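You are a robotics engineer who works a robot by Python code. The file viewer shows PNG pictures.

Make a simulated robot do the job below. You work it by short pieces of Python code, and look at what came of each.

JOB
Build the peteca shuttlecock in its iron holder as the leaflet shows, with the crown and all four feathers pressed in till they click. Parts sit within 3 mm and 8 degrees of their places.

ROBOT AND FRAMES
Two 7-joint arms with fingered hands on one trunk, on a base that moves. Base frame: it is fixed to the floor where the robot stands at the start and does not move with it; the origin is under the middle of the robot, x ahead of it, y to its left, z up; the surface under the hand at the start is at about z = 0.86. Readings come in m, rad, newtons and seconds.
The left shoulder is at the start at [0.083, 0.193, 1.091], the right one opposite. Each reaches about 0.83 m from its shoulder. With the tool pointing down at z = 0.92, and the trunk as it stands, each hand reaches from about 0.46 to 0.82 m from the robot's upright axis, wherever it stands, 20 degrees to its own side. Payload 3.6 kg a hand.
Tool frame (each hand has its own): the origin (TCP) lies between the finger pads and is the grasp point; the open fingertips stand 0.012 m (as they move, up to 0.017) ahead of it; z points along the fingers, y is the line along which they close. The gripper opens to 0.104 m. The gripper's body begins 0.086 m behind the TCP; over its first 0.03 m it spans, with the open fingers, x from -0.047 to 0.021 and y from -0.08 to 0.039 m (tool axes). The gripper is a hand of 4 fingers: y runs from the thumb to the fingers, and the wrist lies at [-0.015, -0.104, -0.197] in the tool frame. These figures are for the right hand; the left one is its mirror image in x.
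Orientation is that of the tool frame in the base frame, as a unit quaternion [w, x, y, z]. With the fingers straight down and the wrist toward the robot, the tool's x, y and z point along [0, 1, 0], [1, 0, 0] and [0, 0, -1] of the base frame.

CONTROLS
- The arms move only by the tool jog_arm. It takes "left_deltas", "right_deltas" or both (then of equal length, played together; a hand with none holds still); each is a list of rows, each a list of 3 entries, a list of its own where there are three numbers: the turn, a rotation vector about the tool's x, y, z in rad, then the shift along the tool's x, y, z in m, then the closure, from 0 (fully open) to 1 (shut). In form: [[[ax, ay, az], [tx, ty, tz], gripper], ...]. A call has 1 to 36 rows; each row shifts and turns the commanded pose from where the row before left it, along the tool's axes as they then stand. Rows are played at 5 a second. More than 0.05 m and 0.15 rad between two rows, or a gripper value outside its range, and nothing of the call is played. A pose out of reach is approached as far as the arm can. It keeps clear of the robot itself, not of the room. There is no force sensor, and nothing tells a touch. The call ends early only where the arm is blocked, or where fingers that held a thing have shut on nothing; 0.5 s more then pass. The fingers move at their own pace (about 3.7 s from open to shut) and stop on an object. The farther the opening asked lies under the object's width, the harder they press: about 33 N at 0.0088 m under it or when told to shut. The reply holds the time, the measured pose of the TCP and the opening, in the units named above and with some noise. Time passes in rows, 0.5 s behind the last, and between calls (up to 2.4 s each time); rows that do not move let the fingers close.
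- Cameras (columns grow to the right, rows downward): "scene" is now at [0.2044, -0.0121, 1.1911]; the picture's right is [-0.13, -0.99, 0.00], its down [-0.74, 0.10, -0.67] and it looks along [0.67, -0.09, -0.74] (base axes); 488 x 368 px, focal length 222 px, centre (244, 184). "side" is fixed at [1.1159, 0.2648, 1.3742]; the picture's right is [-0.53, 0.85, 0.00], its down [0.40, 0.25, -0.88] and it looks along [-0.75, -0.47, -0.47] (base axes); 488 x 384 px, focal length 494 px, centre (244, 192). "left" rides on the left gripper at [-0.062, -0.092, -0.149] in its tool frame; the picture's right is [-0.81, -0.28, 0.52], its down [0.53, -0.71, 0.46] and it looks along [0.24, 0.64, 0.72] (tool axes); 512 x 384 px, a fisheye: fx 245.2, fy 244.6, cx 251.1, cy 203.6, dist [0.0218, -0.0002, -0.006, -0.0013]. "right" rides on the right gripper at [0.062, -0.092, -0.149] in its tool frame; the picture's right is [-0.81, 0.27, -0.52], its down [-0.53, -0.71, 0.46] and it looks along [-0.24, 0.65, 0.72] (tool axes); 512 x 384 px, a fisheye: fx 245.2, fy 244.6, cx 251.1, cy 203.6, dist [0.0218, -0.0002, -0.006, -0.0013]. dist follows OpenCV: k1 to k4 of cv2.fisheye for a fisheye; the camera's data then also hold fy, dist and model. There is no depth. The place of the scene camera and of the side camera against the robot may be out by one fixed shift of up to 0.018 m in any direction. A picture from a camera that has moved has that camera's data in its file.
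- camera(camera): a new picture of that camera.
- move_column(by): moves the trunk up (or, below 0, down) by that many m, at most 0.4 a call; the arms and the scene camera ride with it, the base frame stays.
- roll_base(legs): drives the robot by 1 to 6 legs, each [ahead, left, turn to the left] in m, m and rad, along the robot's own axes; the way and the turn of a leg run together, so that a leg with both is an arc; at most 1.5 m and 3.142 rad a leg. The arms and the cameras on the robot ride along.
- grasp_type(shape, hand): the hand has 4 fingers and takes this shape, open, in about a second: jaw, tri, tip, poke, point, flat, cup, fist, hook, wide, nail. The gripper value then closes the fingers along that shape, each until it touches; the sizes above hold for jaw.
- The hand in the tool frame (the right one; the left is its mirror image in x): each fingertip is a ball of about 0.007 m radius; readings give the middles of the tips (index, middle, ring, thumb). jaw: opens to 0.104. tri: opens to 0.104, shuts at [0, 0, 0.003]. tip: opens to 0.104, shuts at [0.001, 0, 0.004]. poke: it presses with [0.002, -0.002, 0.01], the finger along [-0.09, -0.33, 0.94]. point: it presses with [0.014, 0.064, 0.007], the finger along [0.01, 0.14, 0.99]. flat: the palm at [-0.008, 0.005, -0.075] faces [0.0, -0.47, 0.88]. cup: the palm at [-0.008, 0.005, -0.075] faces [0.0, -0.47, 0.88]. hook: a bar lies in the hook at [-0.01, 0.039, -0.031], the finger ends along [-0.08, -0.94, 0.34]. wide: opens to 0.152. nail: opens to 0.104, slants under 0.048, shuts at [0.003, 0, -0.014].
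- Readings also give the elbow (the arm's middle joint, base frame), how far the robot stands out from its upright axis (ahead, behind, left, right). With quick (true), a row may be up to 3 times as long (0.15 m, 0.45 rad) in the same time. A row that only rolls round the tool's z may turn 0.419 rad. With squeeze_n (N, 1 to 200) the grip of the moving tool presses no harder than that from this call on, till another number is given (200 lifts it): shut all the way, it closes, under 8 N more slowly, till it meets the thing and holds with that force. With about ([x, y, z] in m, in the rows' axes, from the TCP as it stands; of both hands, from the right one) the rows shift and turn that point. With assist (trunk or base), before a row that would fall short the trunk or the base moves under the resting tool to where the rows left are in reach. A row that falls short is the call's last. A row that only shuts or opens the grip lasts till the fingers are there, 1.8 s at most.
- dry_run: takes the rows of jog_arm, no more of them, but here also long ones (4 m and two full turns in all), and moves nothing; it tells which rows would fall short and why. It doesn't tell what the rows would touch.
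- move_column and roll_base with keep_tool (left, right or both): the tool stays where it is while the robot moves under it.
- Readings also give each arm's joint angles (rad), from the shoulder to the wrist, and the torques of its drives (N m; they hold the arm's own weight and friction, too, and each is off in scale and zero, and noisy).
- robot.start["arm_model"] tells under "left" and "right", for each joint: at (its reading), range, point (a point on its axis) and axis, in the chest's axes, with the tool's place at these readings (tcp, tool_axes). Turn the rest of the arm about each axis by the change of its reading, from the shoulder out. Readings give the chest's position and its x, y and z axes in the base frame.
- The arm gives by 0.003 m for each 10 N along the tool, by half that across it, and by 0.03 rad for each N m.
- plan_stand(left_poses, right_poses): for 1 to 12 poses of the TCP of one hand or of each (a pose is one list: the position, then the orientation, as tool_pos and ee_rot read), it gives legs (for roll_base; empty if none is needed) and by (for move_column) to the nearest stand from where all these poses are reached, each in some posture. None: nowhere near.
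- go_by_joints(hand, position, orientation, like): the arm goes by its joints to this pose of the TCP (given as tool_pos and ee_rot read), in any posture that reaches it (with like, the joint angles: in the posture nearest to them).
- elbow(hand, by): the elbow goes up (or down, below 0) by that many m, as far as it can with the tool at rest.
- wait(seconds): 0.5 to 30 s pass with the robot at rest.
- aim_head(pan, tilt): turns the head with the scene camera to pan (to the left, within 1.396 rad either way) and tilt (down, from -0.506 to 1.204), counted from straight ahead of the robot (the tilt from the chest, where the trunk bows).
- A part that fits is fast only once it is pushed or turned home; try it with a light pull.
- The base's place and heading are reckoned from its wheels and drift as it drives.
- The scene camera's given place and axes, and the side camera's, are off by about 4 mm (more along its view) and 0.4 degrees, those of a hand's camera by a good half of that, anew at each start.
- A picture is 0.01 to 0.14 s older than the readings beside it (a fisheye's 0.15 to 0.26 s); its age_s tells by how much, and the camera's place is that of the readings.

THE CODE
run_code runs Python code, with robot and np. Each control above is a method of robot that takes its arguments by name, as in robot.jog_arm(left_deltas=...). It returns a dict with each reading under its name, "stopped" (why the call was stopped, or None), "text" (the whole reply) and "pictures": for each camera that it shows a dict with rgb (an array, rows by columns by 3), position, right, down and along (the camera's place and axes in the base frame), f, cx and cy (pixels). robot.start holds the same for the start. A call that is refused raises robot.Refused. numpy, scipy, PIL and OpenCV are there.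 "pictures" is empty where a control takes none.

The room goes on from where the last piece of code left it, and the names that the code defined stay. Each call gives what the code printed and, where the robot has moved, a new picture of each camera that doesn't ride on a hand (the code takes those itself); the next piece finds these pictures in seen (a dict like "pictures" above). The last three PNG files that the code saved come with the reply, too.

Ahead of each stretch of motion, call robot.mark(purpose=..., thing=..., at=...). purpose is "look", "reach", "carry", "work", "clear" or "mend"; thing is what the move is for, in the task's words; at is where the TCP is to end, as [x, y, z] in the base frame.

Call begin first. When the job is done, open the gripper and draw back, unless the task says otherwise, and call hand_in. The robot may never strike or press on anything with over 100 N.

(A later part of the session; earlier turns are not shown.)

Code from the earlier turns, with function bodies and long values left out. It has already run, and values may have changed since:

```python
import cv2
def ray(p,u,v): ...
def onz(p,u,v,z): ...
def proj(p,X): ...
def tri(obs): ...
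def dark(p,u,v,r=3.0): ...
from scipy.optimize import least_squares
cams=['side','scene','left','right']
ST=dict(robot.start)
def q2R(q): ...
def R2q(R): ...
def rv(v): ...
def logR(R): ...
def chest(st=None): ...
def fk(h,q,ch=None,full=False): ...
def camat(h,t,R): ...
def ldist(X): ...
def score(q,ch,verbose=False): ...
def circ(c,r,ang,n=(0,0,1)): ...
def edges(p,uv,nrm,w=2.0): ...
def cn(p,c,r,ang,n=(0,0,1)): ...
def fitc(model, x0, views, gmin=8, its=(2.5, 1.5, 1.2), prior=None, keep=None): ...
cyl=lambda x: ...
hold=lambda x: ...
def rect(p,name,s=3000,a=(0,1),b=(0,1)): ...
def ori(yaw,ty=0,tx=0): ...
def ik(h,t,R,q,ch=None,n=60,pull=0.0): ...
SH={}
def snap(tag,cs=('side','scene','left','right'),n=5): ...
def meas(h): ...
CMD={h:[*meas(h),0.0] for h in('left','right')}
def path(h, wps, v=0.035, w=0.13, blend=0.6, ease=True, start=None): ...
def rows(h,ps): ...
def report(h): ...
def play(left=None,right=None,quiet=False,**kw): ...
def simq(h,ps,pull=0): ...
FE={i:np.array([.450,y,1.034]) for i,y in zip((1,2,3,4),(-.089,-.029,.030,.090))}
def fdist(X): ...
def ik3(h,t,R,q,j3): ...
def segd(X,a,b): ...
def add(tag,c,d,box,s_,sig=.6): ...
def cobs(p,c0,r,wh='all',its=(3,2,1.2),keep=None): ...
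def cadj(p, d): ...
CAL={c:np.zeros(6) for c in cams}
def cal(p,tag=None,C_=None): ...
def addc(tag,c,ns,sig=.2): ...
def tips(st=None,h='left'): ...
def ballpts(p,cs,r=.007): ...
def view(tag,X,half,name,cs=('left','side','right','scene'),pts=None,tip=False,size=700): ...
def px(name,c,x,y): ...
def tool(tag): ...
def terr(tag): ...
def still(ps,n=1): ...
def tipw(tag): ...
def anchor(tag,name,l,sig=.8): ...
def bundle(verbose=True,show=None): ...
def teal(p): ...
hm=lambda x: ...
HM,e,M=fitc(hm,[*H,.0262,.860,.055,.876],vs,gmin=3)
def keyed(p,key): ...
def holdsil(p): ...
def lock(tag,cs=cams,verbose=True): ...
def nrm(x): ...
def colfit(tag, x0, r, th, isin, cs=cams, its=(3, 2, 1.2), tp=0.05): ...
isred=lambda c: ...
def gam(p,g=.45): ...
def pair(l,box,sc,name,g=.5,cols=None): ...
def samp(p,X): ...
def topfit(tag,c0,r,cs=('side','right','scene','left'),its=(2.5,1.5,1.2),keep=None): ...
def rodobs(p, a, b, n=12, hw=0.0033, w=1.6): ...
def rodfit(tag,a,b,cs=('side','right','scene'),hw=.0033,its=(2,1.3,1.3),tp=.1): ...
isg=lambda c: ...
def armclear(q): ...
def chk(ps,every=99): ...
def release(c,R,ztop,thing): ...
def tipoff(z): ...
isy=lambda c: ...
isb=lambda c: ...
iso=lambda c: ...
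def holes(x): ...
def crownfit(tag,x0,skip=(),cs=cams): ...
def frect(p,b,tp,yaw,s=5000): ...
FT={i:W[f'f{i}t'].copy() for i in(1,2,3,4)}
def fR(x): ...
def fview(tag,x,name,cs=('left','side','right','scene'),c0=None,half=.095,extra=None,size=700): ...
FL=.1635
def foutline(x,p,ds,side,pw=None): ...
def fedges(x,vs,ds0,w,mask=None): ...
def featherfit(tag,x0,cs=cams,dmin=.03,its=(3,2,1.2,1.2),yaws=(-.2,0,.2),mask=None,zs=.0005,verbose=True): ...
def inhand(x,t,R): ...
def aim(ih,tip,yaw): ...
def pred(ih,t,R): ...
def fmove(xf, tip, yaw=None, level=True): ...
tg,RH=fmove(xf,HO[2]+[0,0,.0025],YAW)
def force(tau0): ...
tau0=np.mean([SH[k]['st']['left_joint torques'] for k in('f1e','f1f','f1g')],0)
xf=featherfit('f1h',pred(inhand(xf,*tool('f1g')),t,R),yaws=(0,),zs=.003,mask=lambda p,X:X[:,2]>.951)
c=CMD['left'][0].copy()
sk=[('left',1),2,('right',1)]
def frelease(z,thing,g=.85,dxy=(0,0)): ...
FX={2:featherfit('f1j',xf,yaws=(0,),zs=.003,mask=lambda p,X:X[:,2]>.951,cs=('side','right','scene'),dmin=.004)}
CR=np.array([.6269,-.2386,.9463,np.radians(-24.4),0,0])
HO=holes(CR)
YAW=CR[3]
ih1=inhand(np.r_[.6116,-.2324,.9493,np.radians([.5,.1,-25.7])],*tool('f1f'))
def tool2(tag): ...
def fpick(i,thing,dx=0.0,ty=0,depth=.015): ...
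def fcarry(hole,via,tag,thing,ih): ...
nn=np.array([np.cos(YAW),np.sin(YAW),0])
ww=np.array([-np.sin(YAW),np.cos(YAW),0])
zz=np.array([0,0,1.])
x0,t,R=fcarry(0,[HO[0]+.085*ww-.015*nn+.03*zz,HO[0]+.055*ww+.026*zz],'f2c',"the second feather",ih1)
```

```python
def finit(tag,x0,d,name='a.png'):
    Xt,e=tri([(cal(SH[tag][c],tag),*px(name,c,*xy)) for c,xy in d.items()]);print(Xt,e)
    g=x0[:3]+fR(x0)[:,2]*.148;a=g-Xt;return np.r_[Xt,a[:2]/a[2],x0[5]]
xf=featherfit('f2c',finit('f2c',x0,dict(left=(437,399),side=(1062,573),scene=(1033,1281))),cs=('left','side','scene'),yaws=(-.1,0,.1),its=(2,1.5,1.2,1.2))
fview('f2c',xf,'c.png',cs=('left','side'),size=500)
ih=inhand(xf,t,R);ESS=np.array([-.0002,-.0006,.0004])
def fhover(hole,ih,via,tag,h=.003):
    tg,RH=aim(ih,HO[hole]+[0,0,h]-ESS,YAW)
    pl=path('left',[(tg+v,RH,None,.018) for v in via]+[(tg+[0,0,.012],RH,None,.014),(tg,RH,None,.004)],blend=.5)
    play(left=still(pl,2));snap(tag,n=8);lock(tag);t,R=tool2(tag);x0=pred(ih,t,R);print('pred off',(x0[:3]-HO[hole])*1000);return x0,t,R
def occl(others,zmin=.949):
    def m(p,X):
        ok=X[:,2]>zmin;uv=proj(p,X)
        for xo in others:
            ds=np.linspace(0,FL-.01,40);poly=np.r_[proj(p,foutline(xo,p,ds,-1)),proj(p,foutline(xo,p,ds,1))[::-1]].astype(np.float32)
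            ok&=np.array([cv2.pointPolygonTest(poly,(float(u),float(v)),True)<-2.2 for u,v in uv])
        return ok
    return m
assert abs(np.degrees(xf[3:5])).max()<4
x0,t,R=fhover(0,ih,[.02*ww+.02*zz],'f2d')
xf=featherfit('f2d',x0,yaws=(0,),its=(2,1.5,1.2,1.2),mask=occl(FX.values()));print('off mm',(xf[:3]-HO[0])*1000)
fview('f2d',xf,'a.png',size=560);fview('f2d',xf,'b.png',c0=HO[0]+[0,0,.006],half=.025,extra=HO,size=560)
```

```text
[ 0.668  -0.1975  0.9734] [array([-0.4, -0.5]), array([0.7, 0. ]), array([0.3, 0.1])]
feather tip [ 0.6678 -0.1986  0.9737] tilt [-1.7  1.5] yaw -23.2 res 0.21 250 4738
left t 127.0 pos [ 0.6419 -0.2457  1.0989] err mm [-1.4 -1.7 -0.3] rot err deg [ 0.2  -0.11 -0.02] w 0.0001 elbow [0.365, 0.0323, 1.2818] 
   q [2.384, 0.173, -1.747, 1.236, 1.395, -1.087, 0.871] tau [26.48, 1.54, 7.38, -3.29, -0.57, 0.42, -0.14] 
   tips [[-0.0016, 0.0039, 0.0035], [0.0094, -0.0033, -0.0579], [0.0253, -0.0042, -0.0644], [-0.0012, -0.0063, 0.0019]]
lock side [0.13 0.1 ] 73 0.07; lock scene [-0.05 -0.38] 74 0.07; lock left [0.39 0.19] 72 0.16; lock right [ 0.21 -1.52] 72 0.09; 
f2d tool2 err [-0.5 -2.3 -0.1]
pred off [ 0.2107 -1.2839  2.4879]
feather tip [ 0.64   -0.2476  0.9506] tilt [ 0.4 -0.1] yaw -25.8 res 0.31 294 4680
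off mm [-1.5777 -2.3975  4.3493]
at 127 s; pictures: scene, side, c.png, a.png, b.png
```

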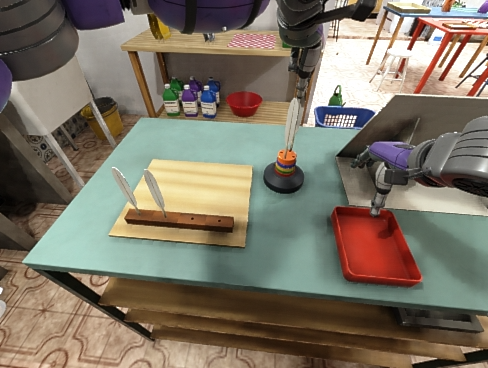

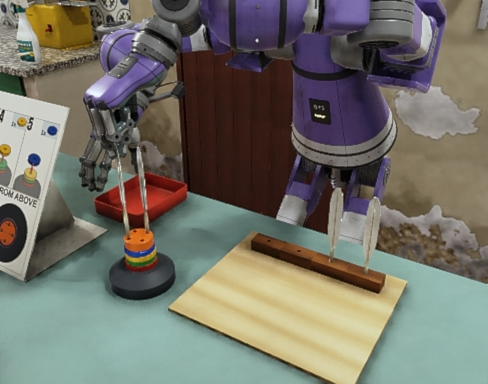

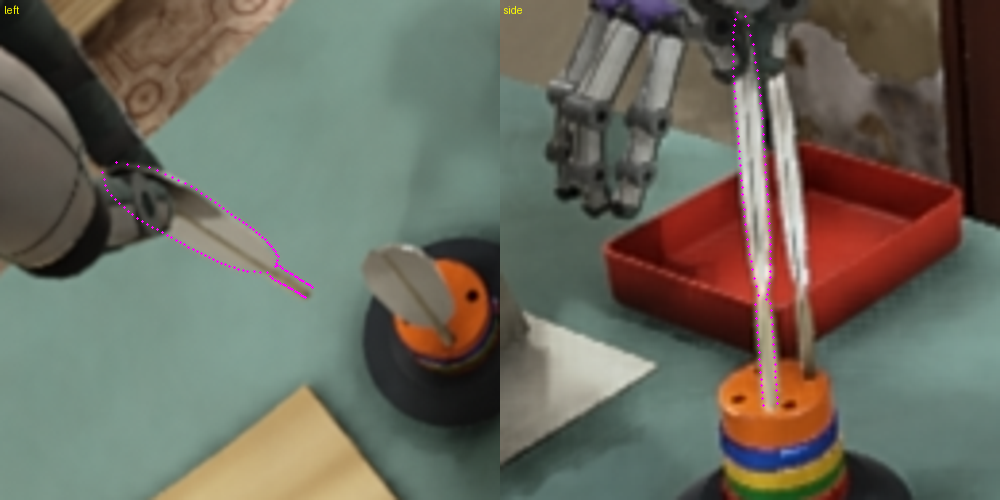

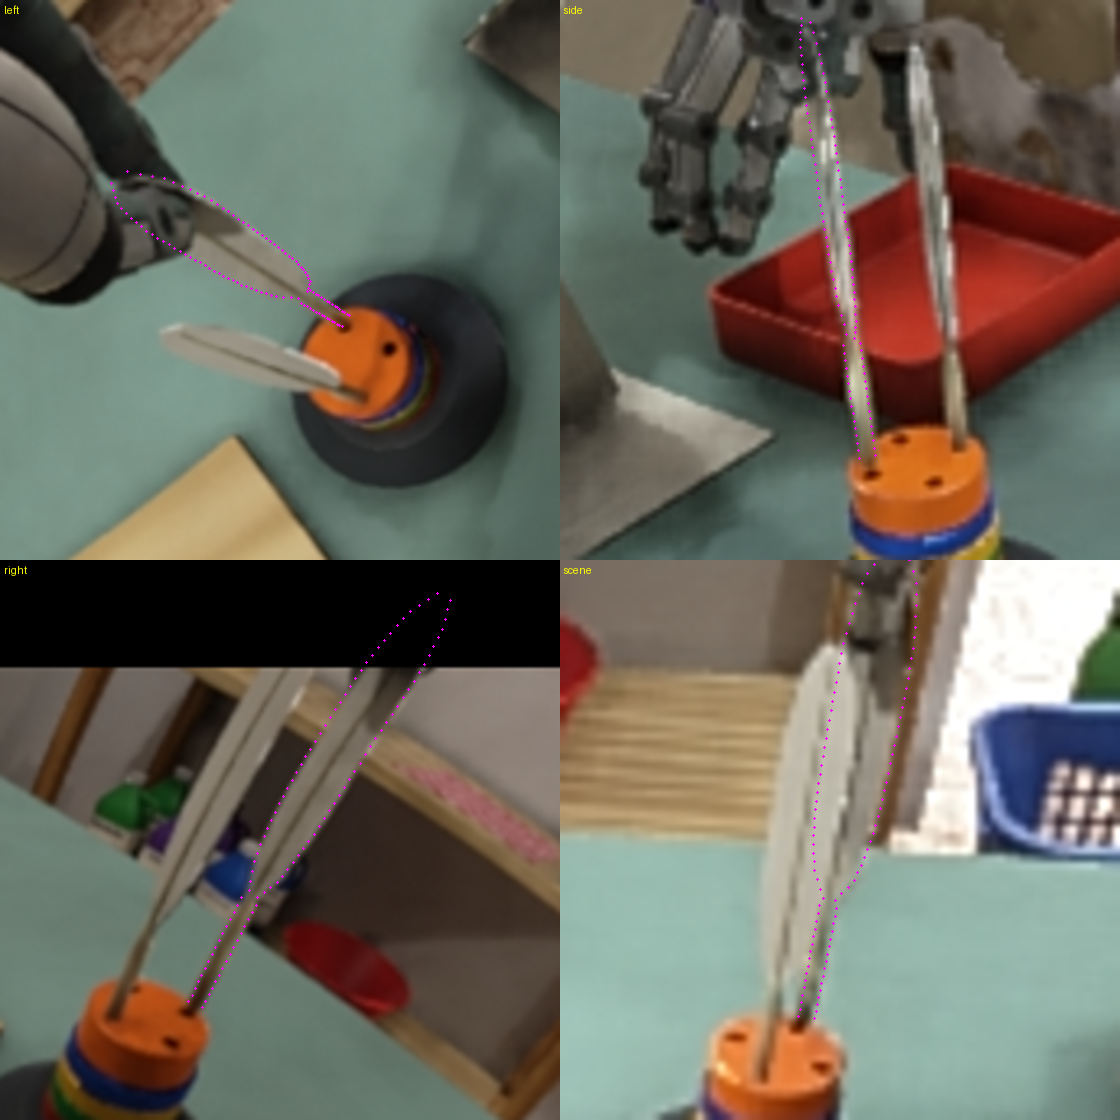

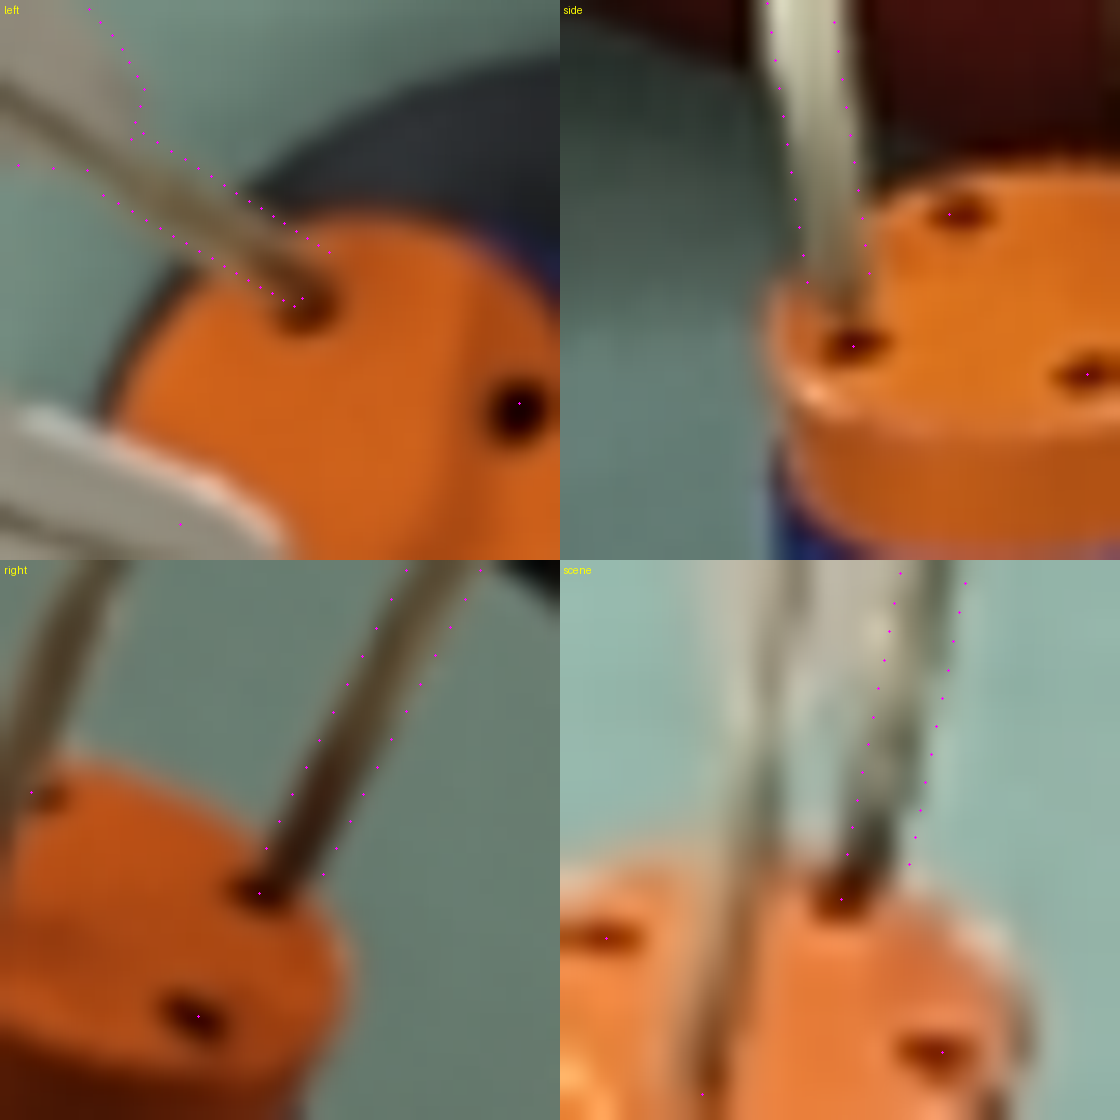

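```python
def clock(tag,feathers,cs=cams,verbose=True):
    # register each view on the crown's visible holes (holder lock as prior)
    for c in cs:
        p0=cal(SH[tag][c],tag);d=[]
        ok=occl(feathers,0)(p0,HO)
        for X,k in zip(HO,ok):
            uv=proj(p0,X)[0];sc=p0['f']/np.linalg.norm(X-p0['position'])
            if k and all(np.linalg.norm(proj(p0,np.linspace(f[:3],f[:3]+fR(f)[:,2]*.05,30))-uv,axis=1).min()>.0072*sc+.8 for f in feathers):
                o=dark(p0,*uv,max(2.2,.0042*sc));v=ray(p0,*o);e=X-p0['position'];d.append(e-v*(v@e))
        if d: CAL[(tag,c)]=CAL[(tag,c)]+np.r_[np.sum(d,0)/(len(d)+.6),0,0,0]
        if verbose: print(c,len(d),(np.array(d)*1000).round(1).tolist(),end='; ')
    if verbose: print()
for tg_,skp in[('f1j',sk+[('left',1)]),('f2c',[1,2,('side',3),('left',0)]),('f2d',[0,2,('left',1),('right',1)])]:
    crownfit(tg_,CR,skip=skp,cs=cams if tg_!='f1j' else('side','right','scene'))
def tipend(tag,x):
    p=cal(SH[tag]['left'],tag);uv=proj(p,x[:3])[0];d=uv-proj(p,x[:3]+fR(x)[:,2]*.01)[0];d/=np.linalg.norm(d)
    e,g,ok=edges(p,(uv+1.5*d)[None],d[None],3);return uv,e[0],(e[0]-uv)@d
xc=pred(ih,*(lambda t,R:(t,R))(*tool2('f2c')));print(tipend('f2c',xc))
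print(tipend('f1d',np.r_[.6147,-.2306,.9561,np.radians([.1,-.2,-27.4])]))
clock('f2d',[xf,FX[2]])
xf=featherfit('f2d',x0,yaws=(0,),its=(2,1.5,1.2,1.2),mask=occl(FX.values()));print('off mm',(xf[:3]-HO[0])*1000,tipend('f2d',xf))
print('by left ray',(onz(cal(SH['f2d']['left'],'f2d'),*tipend('f2c',xc)[0],.9497)-HO[0])*1000)
pair([SH['f2c']['left'],SH['f2d']['left']],(300,265,350,305),14,'a.png',.8)
```

```text
crown top [ 0.627  -0.2387  0.946 ] ang [-23.7  -1.5  -0.7] res 0.08
crown top [ 0.627  -0.2383  0.9459] ang [-26.   -1.5  -0.4] res 0.14
crown top [ 0.6271 -0.2385  0.946 ] ang [-23.5  -0.4  -1. ] res 0.05
f2c tool2 err [21.5 49.9 24.7]
(array([320.0668, 292.6201]), array([320.4954, 292.8776]), np.float64(0.500000000000017))
(array([318.0959, 296.2652]), array([320.9111, 298.1267]), np.float64(3.375000000000026))
side 2 [[0.1, -0.1, 0.0], [2.9, 2.6, -6.4]]; scene 2 [[-0.1, -0.5, -0.0], [0.2, -0.1, 0.2]]; left 1 [[0.4, -0.6, 0.1]]; right 1 [[0.1, 0.3, 0.3]]; 
feather tip [ 0.64   -0.2475  0.9506] tilt [ 0.5 -0.3] yaw -25.3 res 0.22 290 4911
off mm [-1.5281 -2.2309  4.2574] (array([321.0104, 293.1359]), array([322.9206, 294.325 ]), np.float64(2.2499999999999925))
by left ray [ 0.1843 -1.6886  3.4   ]
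at 127 s; pictures: a.png
```

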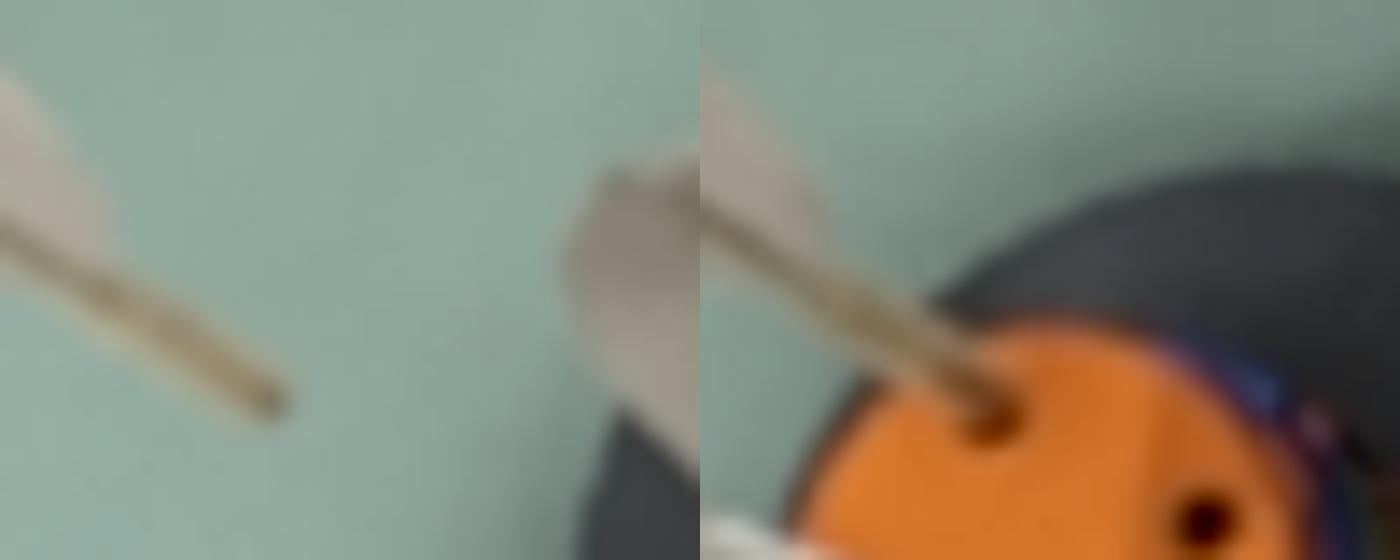

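```python
def clock(tag,feathers,cs=cams,HO_=None):
    HO_=HO if HO_ is None else HO_;lock(tag,cs,False)
    for c in cs:
        p0=cal(SH[tag][c],tag);d=[]
        for X,k in zip(HO_,occl(feathers,0)(p0,HO_)):
            uv=proj(p0,X)[0];sc=p0['f']/np.linalg.norm(X-p0['position'])
            if k and all(np.linalg.norm(proj(p0,np.linspace(f[:3],f[:3]+fR(f)[:,2]*.05,30))-uv,axis=1).min()>.0072*sc+.8 for f in feathers):
                q=dict(p0);f_=p0['frgb'];q['frgb']=np.maximum(f_[...,:1],2.2*f_[...,2:]);o=dark(q,*uv,max(2.2,.0042*sc));v=ray(p0,*o);e=X-p0['position'];e=e-v*(v@e)
                if np.linalg.norm(e)<.0013:d.append(e)
        if d: CAL[(tag,c)]=CAL[(tag,c)]+np.r_[np.sum(d,0)/(len(d)+.6),0,0,0]
def tipfit(tag,x0,hole,tipuv,others,HO_=None):
    Hh=(HO if HO_ is None else HO_)[hole];A=[];b=[];ds0=np.r_[np.arange(.04,.108,.003),np.arange(.119,FL-.005,.002)];o_=[]
    for c in cams:
        p=cal(SH[tag][c],tag);v=x0[:3]-p['position'];l=np.array([-v[1],v[0]])/np.hypot(*v[:2]);z=np.zeros(3)
        mk=lambda z:x0+np.r_[z[0]*l,0,(z[1]-z[0])*l/.15,z[2]]
        for w in(1.5,1.2,1.2):
            M=fedges(mk(z),[p],ds0,w,occl(others))
            if not M:break
            z=least_squares(lambda z:np.concatenate([((proj(p,foutline(mk(z),p,ds,sd))-e)*nr).sum(1) for p,sd,ds,e,nr,g in M]+[[z[2]/.03*.3]]),z,loss='soft_l1',f_scale=.3,x_scale=[.001,.001,.1]).x
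        n=[sum(len(m[2]) for m in M if m[1]==sd) for sd in(-1,1)]
        if min(n)<8: continue
        off=(mk(z)[:2]-Hh[:2])@l;sg={'left':.0004,'side':.0004,'right':.0004,'scene':.0007}[c]*(1 if min(n)>20 else 2);A.append(l/sg);b.append(off/sg);o_.append((c,l,off))
    p=cal(SH[tag]['left'],tag);X=onz(p,*tipuv,x0[2]);v=(X-p['position'])[:2];v/=np.linalg.norm(v);A.append(v/.0006);b.append((X-Hh)[:2]@v/.0006);o_.append(('ray',v,(X-Hh)[:2]@v))
    d=np.linalg.lstsq(np.array(A),np.array(b),rcond=None)[0]
    print(tag,'tip-hole mm',(d*1000).round(2),'h',round((x0[2]-Hh[2])*1000,1),[(c,round(np.degrees(np.arctan2(l[1],l[0]))),round(float(o*1000),1),round(float((o-d@l)*1000),1)) for c,l,o in o_]);return d
pair([SH['f1c']['left'],SH['f1d']['left'],SH['f1f']['left'],SH['f2c']['left']],(305,282,330,307),16,'a.png',.8)
HO1=holes(np.array([.6268,-.2388,.9465,np.radians(-25.6),0,0]))
for tg_,x_ in[('f1d',[.6147,-.2306,.9561,.1,-.2,-27.4]),('f1e',[.61,-.2327,.9491,.4,0,-26]),('f1f',[.6116,-.2324,.9491,.6,.2,-25.7]),('f1g',[.6123,-.2312,.943,0,-.3,-25.4])]:
    x_=np.r_[x_[:3],np.radians(x_[3:])];clock(tg_,[x_],HO_=HO1);tipfit(tg_,x_,2,(318.9,296.8),[],HO1)
CR[3]=np.radians(-23.8);CR[:3]=[.627,-.2386,.9462];HO=holes(CR);YAW=np.radians(-24.3)
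clock('f2d',[xf,FX[2]]);xf[2]=.9497;d=tipfit('f2d',xf,0,(319.0,292.6),[FX[2]])
```

```text
f1d tip-hole mm [1.6  0.86] h 9.6 [('side', -45, 1.1, 0.6), ('scene', 83, 0.1, -0.9), ('left', 103, 0.9, 0.4), ('right', 116, 0.4, 0.4), ('ray', 13, 1.5, -0.3)]
f1e tip-hole mm [-2.23 -0.78] h 2.6 [('side', -45, -0.9, 0.1), ('scene', 82, -1.9, -0.8), ('left', 104, -0.2, 0.0), ('right', 116, 0.6, 0.3), ('ray', 14, -2.1, 0.2)]
f1f tip-hole mm [-0.18 -0.47] h 2.6 [('side', -45, 0.2, 0.0), ('scene', 82, -1.2, -0.7), ('left', 104, -0.5, -0.1), ('right', 116, -0.0, 0.3), ('ray', 14, 0.0, 0.3)]
f1g tip-hole mm [-0.67  0.59] h -3.5 [('side', -45, -0.7, 0.2), ('scene', 82, -1.2, -1.7), ('left', 104, 1.6, 0.9), ('right', 116, 0.6, -0.2), ('ray', 14, -0.4, 0.1)]
f2d tip-hole mm [ 0.06 -1.69] h 3.5 [('side', -42, 0.1, -1.1), ('left', 106, -2.6, -1.0), ('right', 111, -1.6, 0.0), ('ray', 17, 0.9, 1.3)]
at 127 s; pictures: a.png
```

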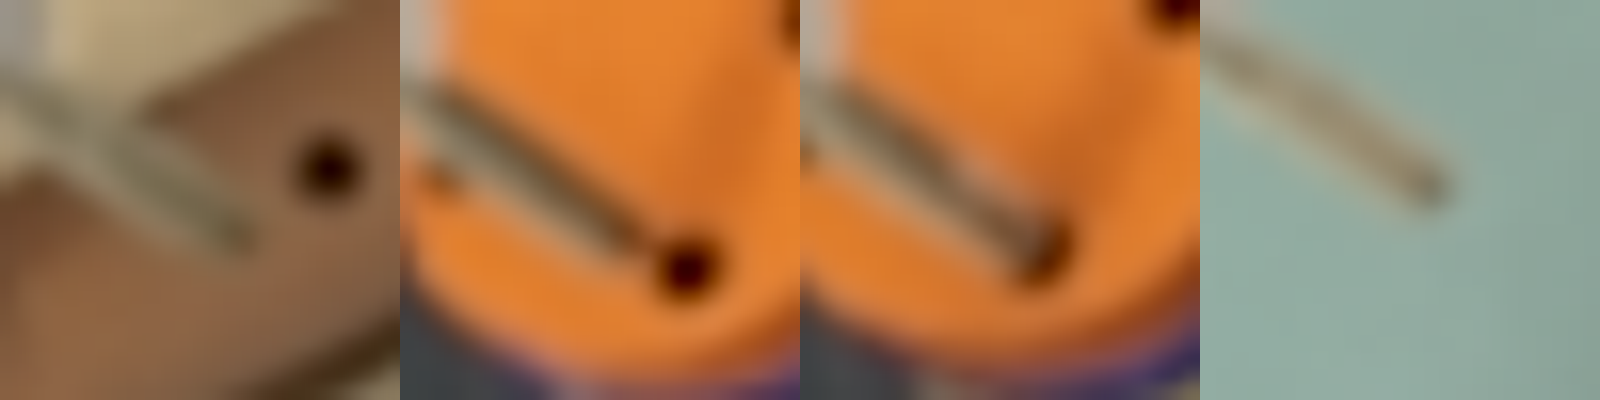

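```python
RH=CMD['left'][1];tg=CMD['left'][0]+[0,.0012,-.001]
play(left=still([(tg,RH,1.0)],2))
snap('f2e',n=8);x0=xf+[.0012,.0018,-.001,0,0,0];clock('f2e',[x0,FX[2]]);t,R=tool2('f2e')
xf=featherfit('f2e',x0,yaws=(0,),its=(2,1.5,1.2,1.2),mask=occl(FX.values()));print((xf[:3]-HO[0])*1000)
xf[2]=.9488;d=tipfit('f2e',xf,0,(319.0,292.7),[FX[2]])
fview('f2e',xf,'b.png',c0=HO[0]+[0,0,.006],half=.025,extra=HO,size=560)
```

```text
left t 127.7 pos [ 0.6435 -0.2458  1.0996] err mm [ 0.2 -3.   1.4] rot err deg [ 0.2  -0.11 -0.02] w 0.0001 elbow [0.3655, 0.0342, 1.2776] 
   q [2.386, 0.176, -1.747, 1.239, 1.395, -1.087, 0.871] tau [26.54, 2.38, 7.22, -3.27, -0.62, 0.41, -0.14] 
   tips [[-0.0016, 0.0039, 0.0035], [0.0094, -0.0033, -0.0579], [0.0253, -0.0042, -0.0644], [-0.0012, -0.0063, 0.0019]]
f2e tool2 err [ 0.1 -2.7  0.4]
feather tip [ 0.6399 -0.2468  0.951 ] tilt [ 0.3 -0.2] yaw -25.5 res 0.29 293 4792
[-1.8671 -1.7317  4.7984]
f2e tip-hole mm [ 0.17 -0.7 ] h 2.6 [('side', -42, -0.4, -1.0), ('left', 106, -1.7, -1.0), ('right', 111, -0.6, 0.1), ('ray', 17, 1.2, 1.2)]
at 128 s; pictures: scene, side, b.png
```

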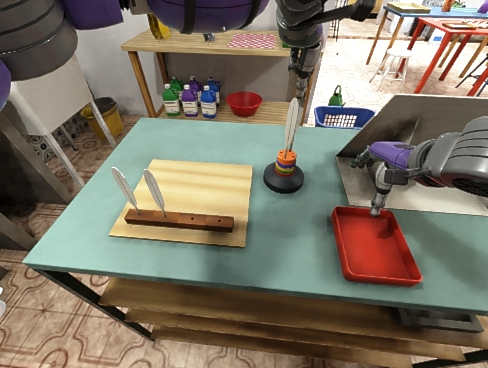

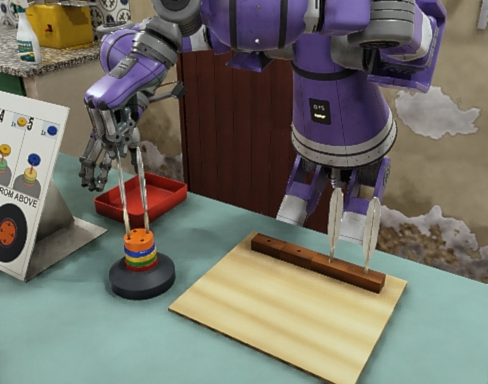

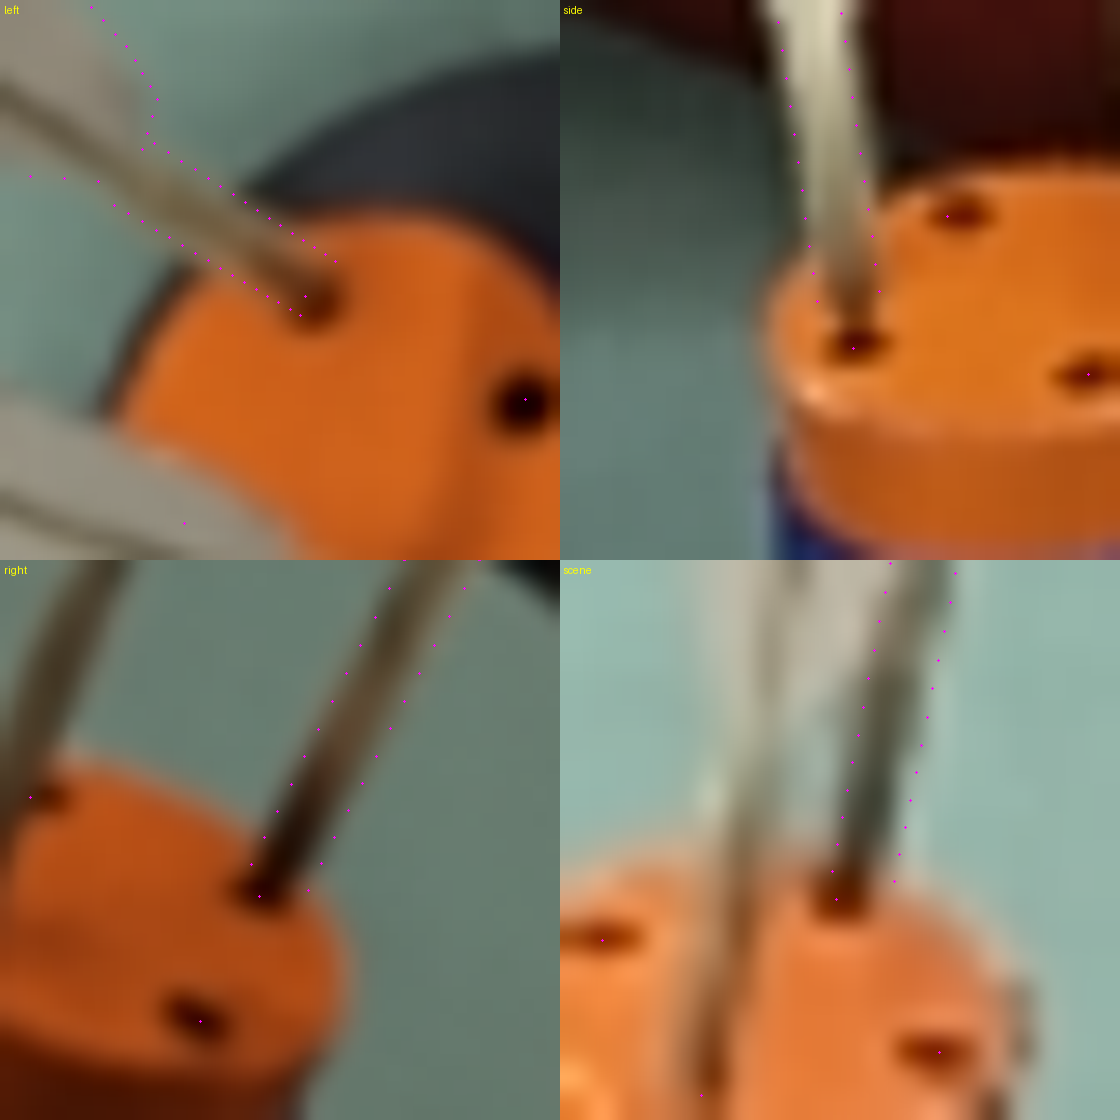

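```python
tau0=np.mean([SH[k]['st']['left_joint torques'] for k in('f2d','f2e')],0)
tg=CMD['left'][0]+[0,.0001,0]
play(left=still([(tg-[0,0,d],RH,1.0) for d in(.001,.0025,.004,.0055,.007)],1));print('F',force(tau0))
snap('f2f',n=8);x0=np.r_[HO[0]-[0,0,.003],0,0,YAW];clock('f2f',[x0,FX[2]]);t,R=tool2('f2f')
xf=featherfit('f2f',x0,yaws=(0,),its=(2,1.5,1.2,1.2),zs=.002,mask=occl(FX.values(),.951));print((xf[:3]-HO[0])*1000)
fview('f2f',xf,'b.png',c0=HO[0]+[0,0,.006],half=.025,extra=HO,size=560)
```

```text
left t 129.0 pos [ 0.642  -0.2428  1.0933] err mm [-1.3 -0.1  2.1] rot err deg [ 0.2  -0.11 -0.02] w 0.0001 elbow [0.365, 0.0383, 1.2738] 
   q [2.374, 0.187, -1.752, 1.257, 1.379, -1.079, 0.885] tau [26.38, 2.12, 7.37, -3.07, -0.61, 0.42, -0.14] 
   tips [[-0.0016, 0.0039, 0.0035], [0.0094, -0.0033, -0.0579], [0.0253, -0.0042, -0.0644], [-0.0012, -0.0063, 0.0019]]
F 0.06524365135814622
f2f tool2 err [-0.4 -1.2  1.3]
feather tip [ 0.6413 -0.2446  0.9439] tilt [-0.9 -0.8] yaw -26.4 res 0.3 256 3862
[-0.4743  0.5442 -2.291 ]
at 129 s; pictures: scene, side, b.png
```

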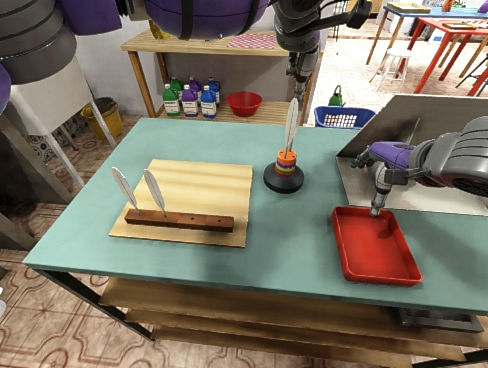

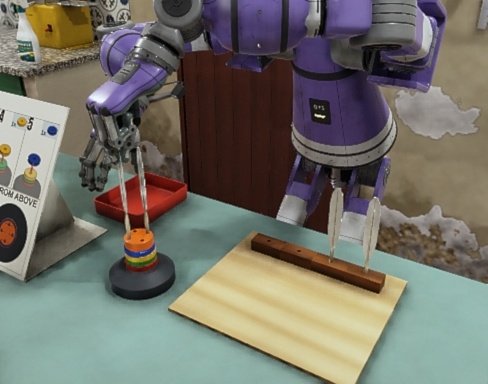

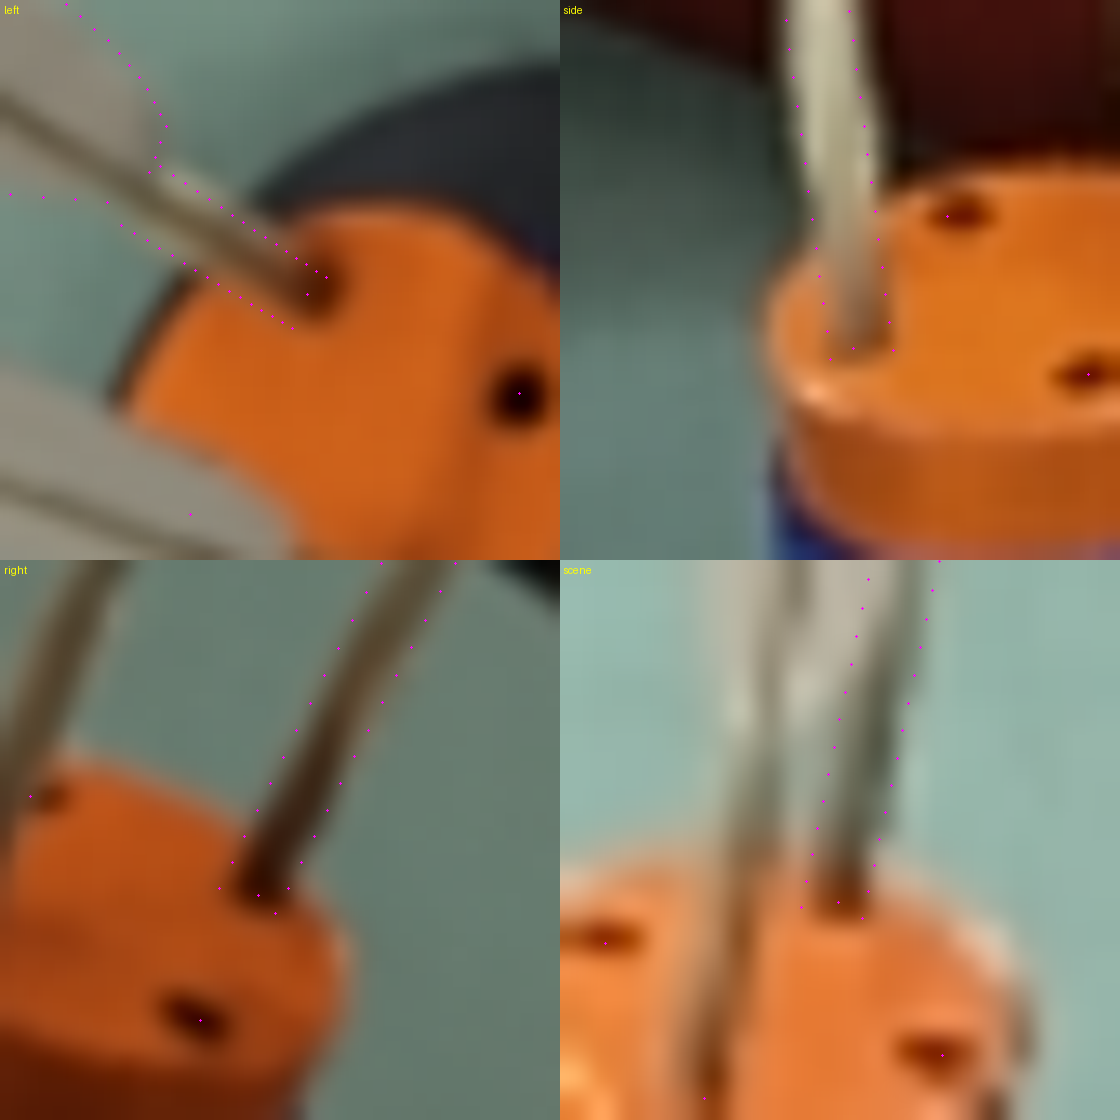

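```python
def fpress(hole,zend,tag,thing,skp,dxy=(0,0)):
    c=CMD['left'][0].copy();R_=CMD['left'][1];e=np.r_[c[:2]+dxy,zend];robot.mark(purpose="work",thing=thing,at=e.tolist())
    n=int(np.ceil((c[2]-zend)/.002));play(left=still([(p,R_,1.0) for p in np.linspace(c,e,n+1)[1:]],1));print('F',round(force(tau0),1))
    snap(tag,n=8);lock(tag,verbose=False);t,R=tool2(tag)
    xf=featherfit(tag,np.r_[HO[hole]-[0,0,.010],0,0,YAW],yaws=(0,),its=(2,1.5,1.2,1.2),zs=.003,mask=occl(FX.values(),.951));print((xf[:3]-HO[hole])*1000)
    crownfit(tag,CR,skip=skp) if skp is not None else None;return xf,t
def fpull(z,tag,tag0):
    c=CMD['left'][0].copy();R_=CMD['left'][1]
    play(left=still([(np.r_[c[:2],z+d],R_,1.0) for d in(-.0035,-.0005,.0015,.0033)],2),quiet=True)
    snap(tag,n=8);lock(tag,verbose=False);tool2(tag)
    for k in(tag0,tag): topfit(k,CR[:3]+[0,0,.001],.0222,cs=('side','right','scene'))
    pair([SH[tag0]['right'],SH[tag]['right']],(122,65,202,165),7,'b.png',.6)
xf,t=fpress(0,1.0786,'f2g',"the second feather",[0,2,('left',1),('right',1)],(.0003,0))
fview('f2g',xf,'a.png',cs=('left','side'))
assert force(tau0)>8
zs=t[2];fpull(zs,'f2h','f2g')
```

```text
left t 130.7 pos [ 0.6429 -0.2431  1.0855] err mm [-0.7 -0.4  6.9] rot err deg [-0.03 -0.57 -0.03] w 0.0001 elbow [0.3688, 0.0384, 1.274] 
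   q [2.358, 0.187, -1.754, 1.262, 1.356, -1.065, 0.897] tau [17.74, 1.81, 4.93, -1.74, 0.26, -0.53, -0.3] 
   tips [[-0.0016, 0.0039, 0.0035], [0.0094, -0.0033, -0.0579], [0.0253, -0.0042, -0.0644], [-0.0016, -0.006, 0.0018]]
F 11.9
f2g tool2 err [-0.4 -0.3  6.5]
feather tip [ 0.641  -0.2458  0.9337] tilt [0.7 0.4] yaw -25.5 res 0.21 249 4630
[ -0.754   -0.6852 -12.4769]
crown top [ 0.6276 -0.2382  0.9459] ang [-24.8  -0.1  -0.1] res 0.04
f2h tool2 err [-0.4 -0.8  0.5]
top [ 0.627  -0.2383  0.9451] tilt [1.5 0.8] r 0.0229 res 0.19
top [ 0.6265 -0.2382  0.9483] tilt [0.9 0.9] r 0.023 res 0.2
at 132 s; pictures: scene, side, a.png, b.png
```

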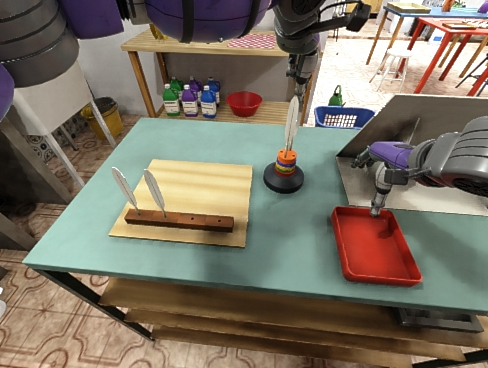

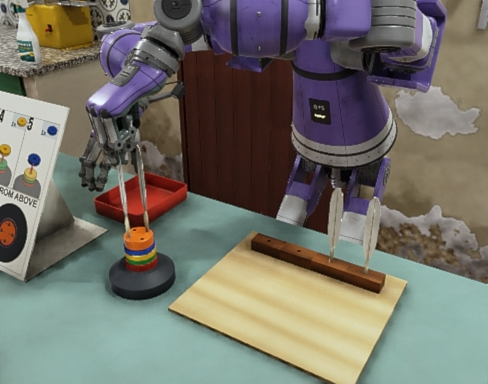

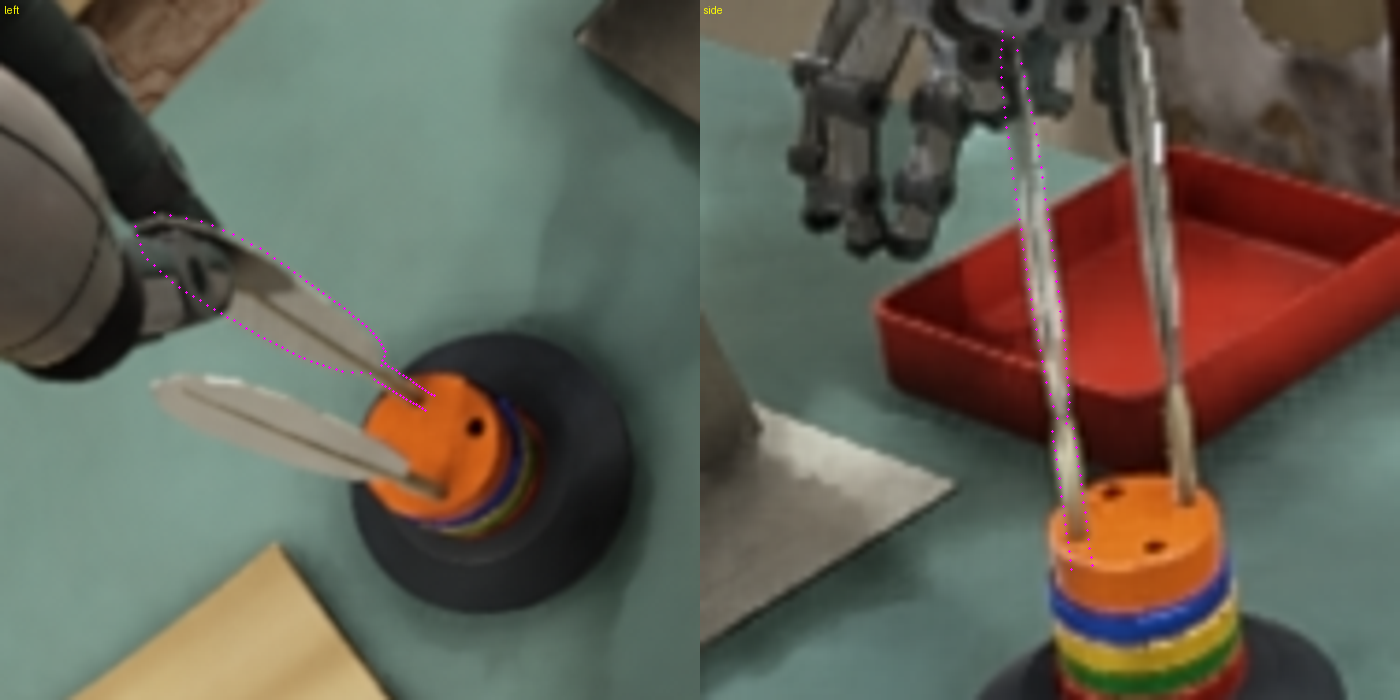

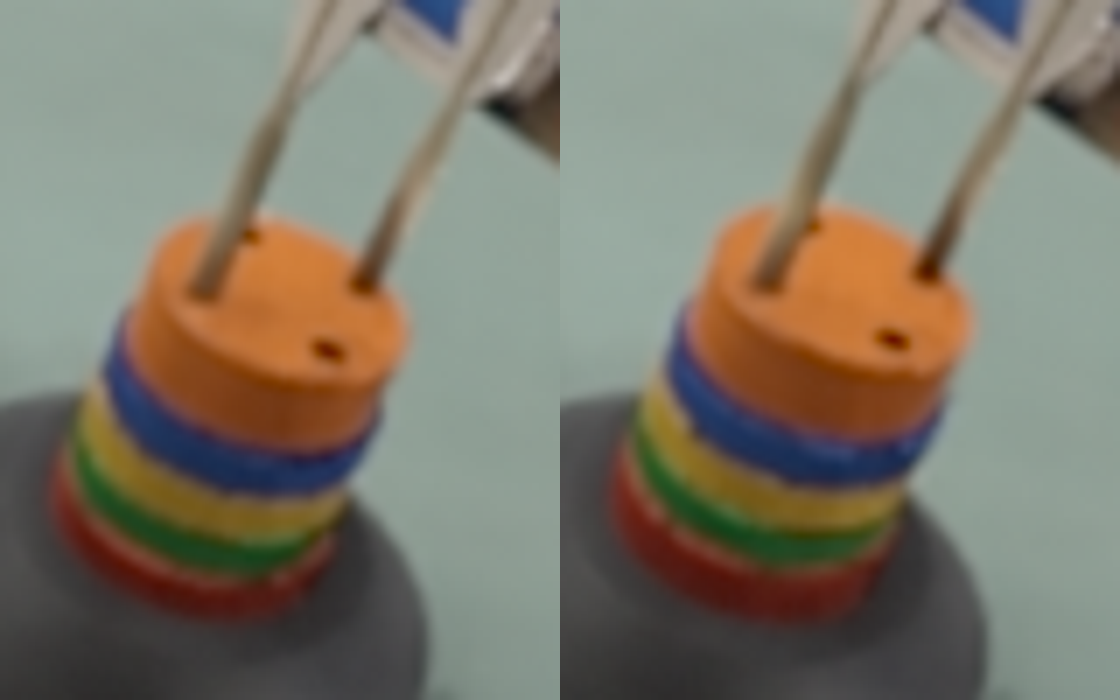

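```python
ih2=inhand(np.r_[HO[0]+[0,-.0008,.003],0,0,np.radians(-25.5)],*tool2('f2e'))
for k in(ih1,ih2): print('axis at the grip',k[0]+k[1][:,2]*.1485,'tip',k[0],'normal',k[1][:,0])
frelease(zs-.0008,"the second feather",g=.882)
s=snap('f2j',n=8);lock('f2j');print(ST['left_grip_width'],ST['left_fingertips'])
CR2=crownfit('f2j',CR,skip=[0,2,('right',1)],cs=('side','right','scene'));topfit('f2j',CR[:3],.0222,cs=('side','right','scene'))
FX[0]=np.r_[HO[0]-[0,0,.0105],0,0,YAW]
for k in(0,2): FX[k]=featherfit('f2j',FX[k],yaws=(0,),zs=.003,mask=occl([FX[2-k]],.951),cs=('side','right','scene'),dmin=.004,its=(2,1.5,1.2))
fview('f2j',np.array([FX[0],FX[2]]),'a.png')
```

```text
f2e tool2 err [-0.2 -2.8 10.2]
axis at the grip [-0.0006 -0.0006  0.002 ] tip [ 0.     -0.0136  0.15  ] normal [-0.1571  0.9837  0.0875]
axis at the grip [-0.0009 -0.0016  0.0008] tip [-0.0027 -0.0103  0.149 ] normal [-0.1587  0.9857  0.0562]
lock side [0.16 0.1 ] 73 0.08; lock scene [-0.07 -0.27] 74 0.07; lock left [ 0.17 -2.57] 73 0.29; lock right [-0.16 -0.78] 72 0.18; 
0.0158 [[-0.001, 0.0152, 0.0039], [0.008, -0.0043, -0.0475], [0.0249, -0.0071, -0.0549], [0.0001, -0.0161, 0.0042]]
crown top [ 0.6275 -0.238   0.9462] ang [-22.1  -0.4  -1.3] res 0.09
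top [ 0.6266 -0.2382  0.9454] tilt [0.3 0.8] r 0.023 res 0.21
feather tip [ 0.6413 -0.2449  0.9347] tilt [-0.5 -0.4] yaw -24.3 res 0.23 231 4745
feather tip [ 0.6096 -0.234   0.9361] tilt [0.7 0.8] yaw -22.9 res 0.27 229 4320
at 135 s; pictures: scene, side, a.png
```

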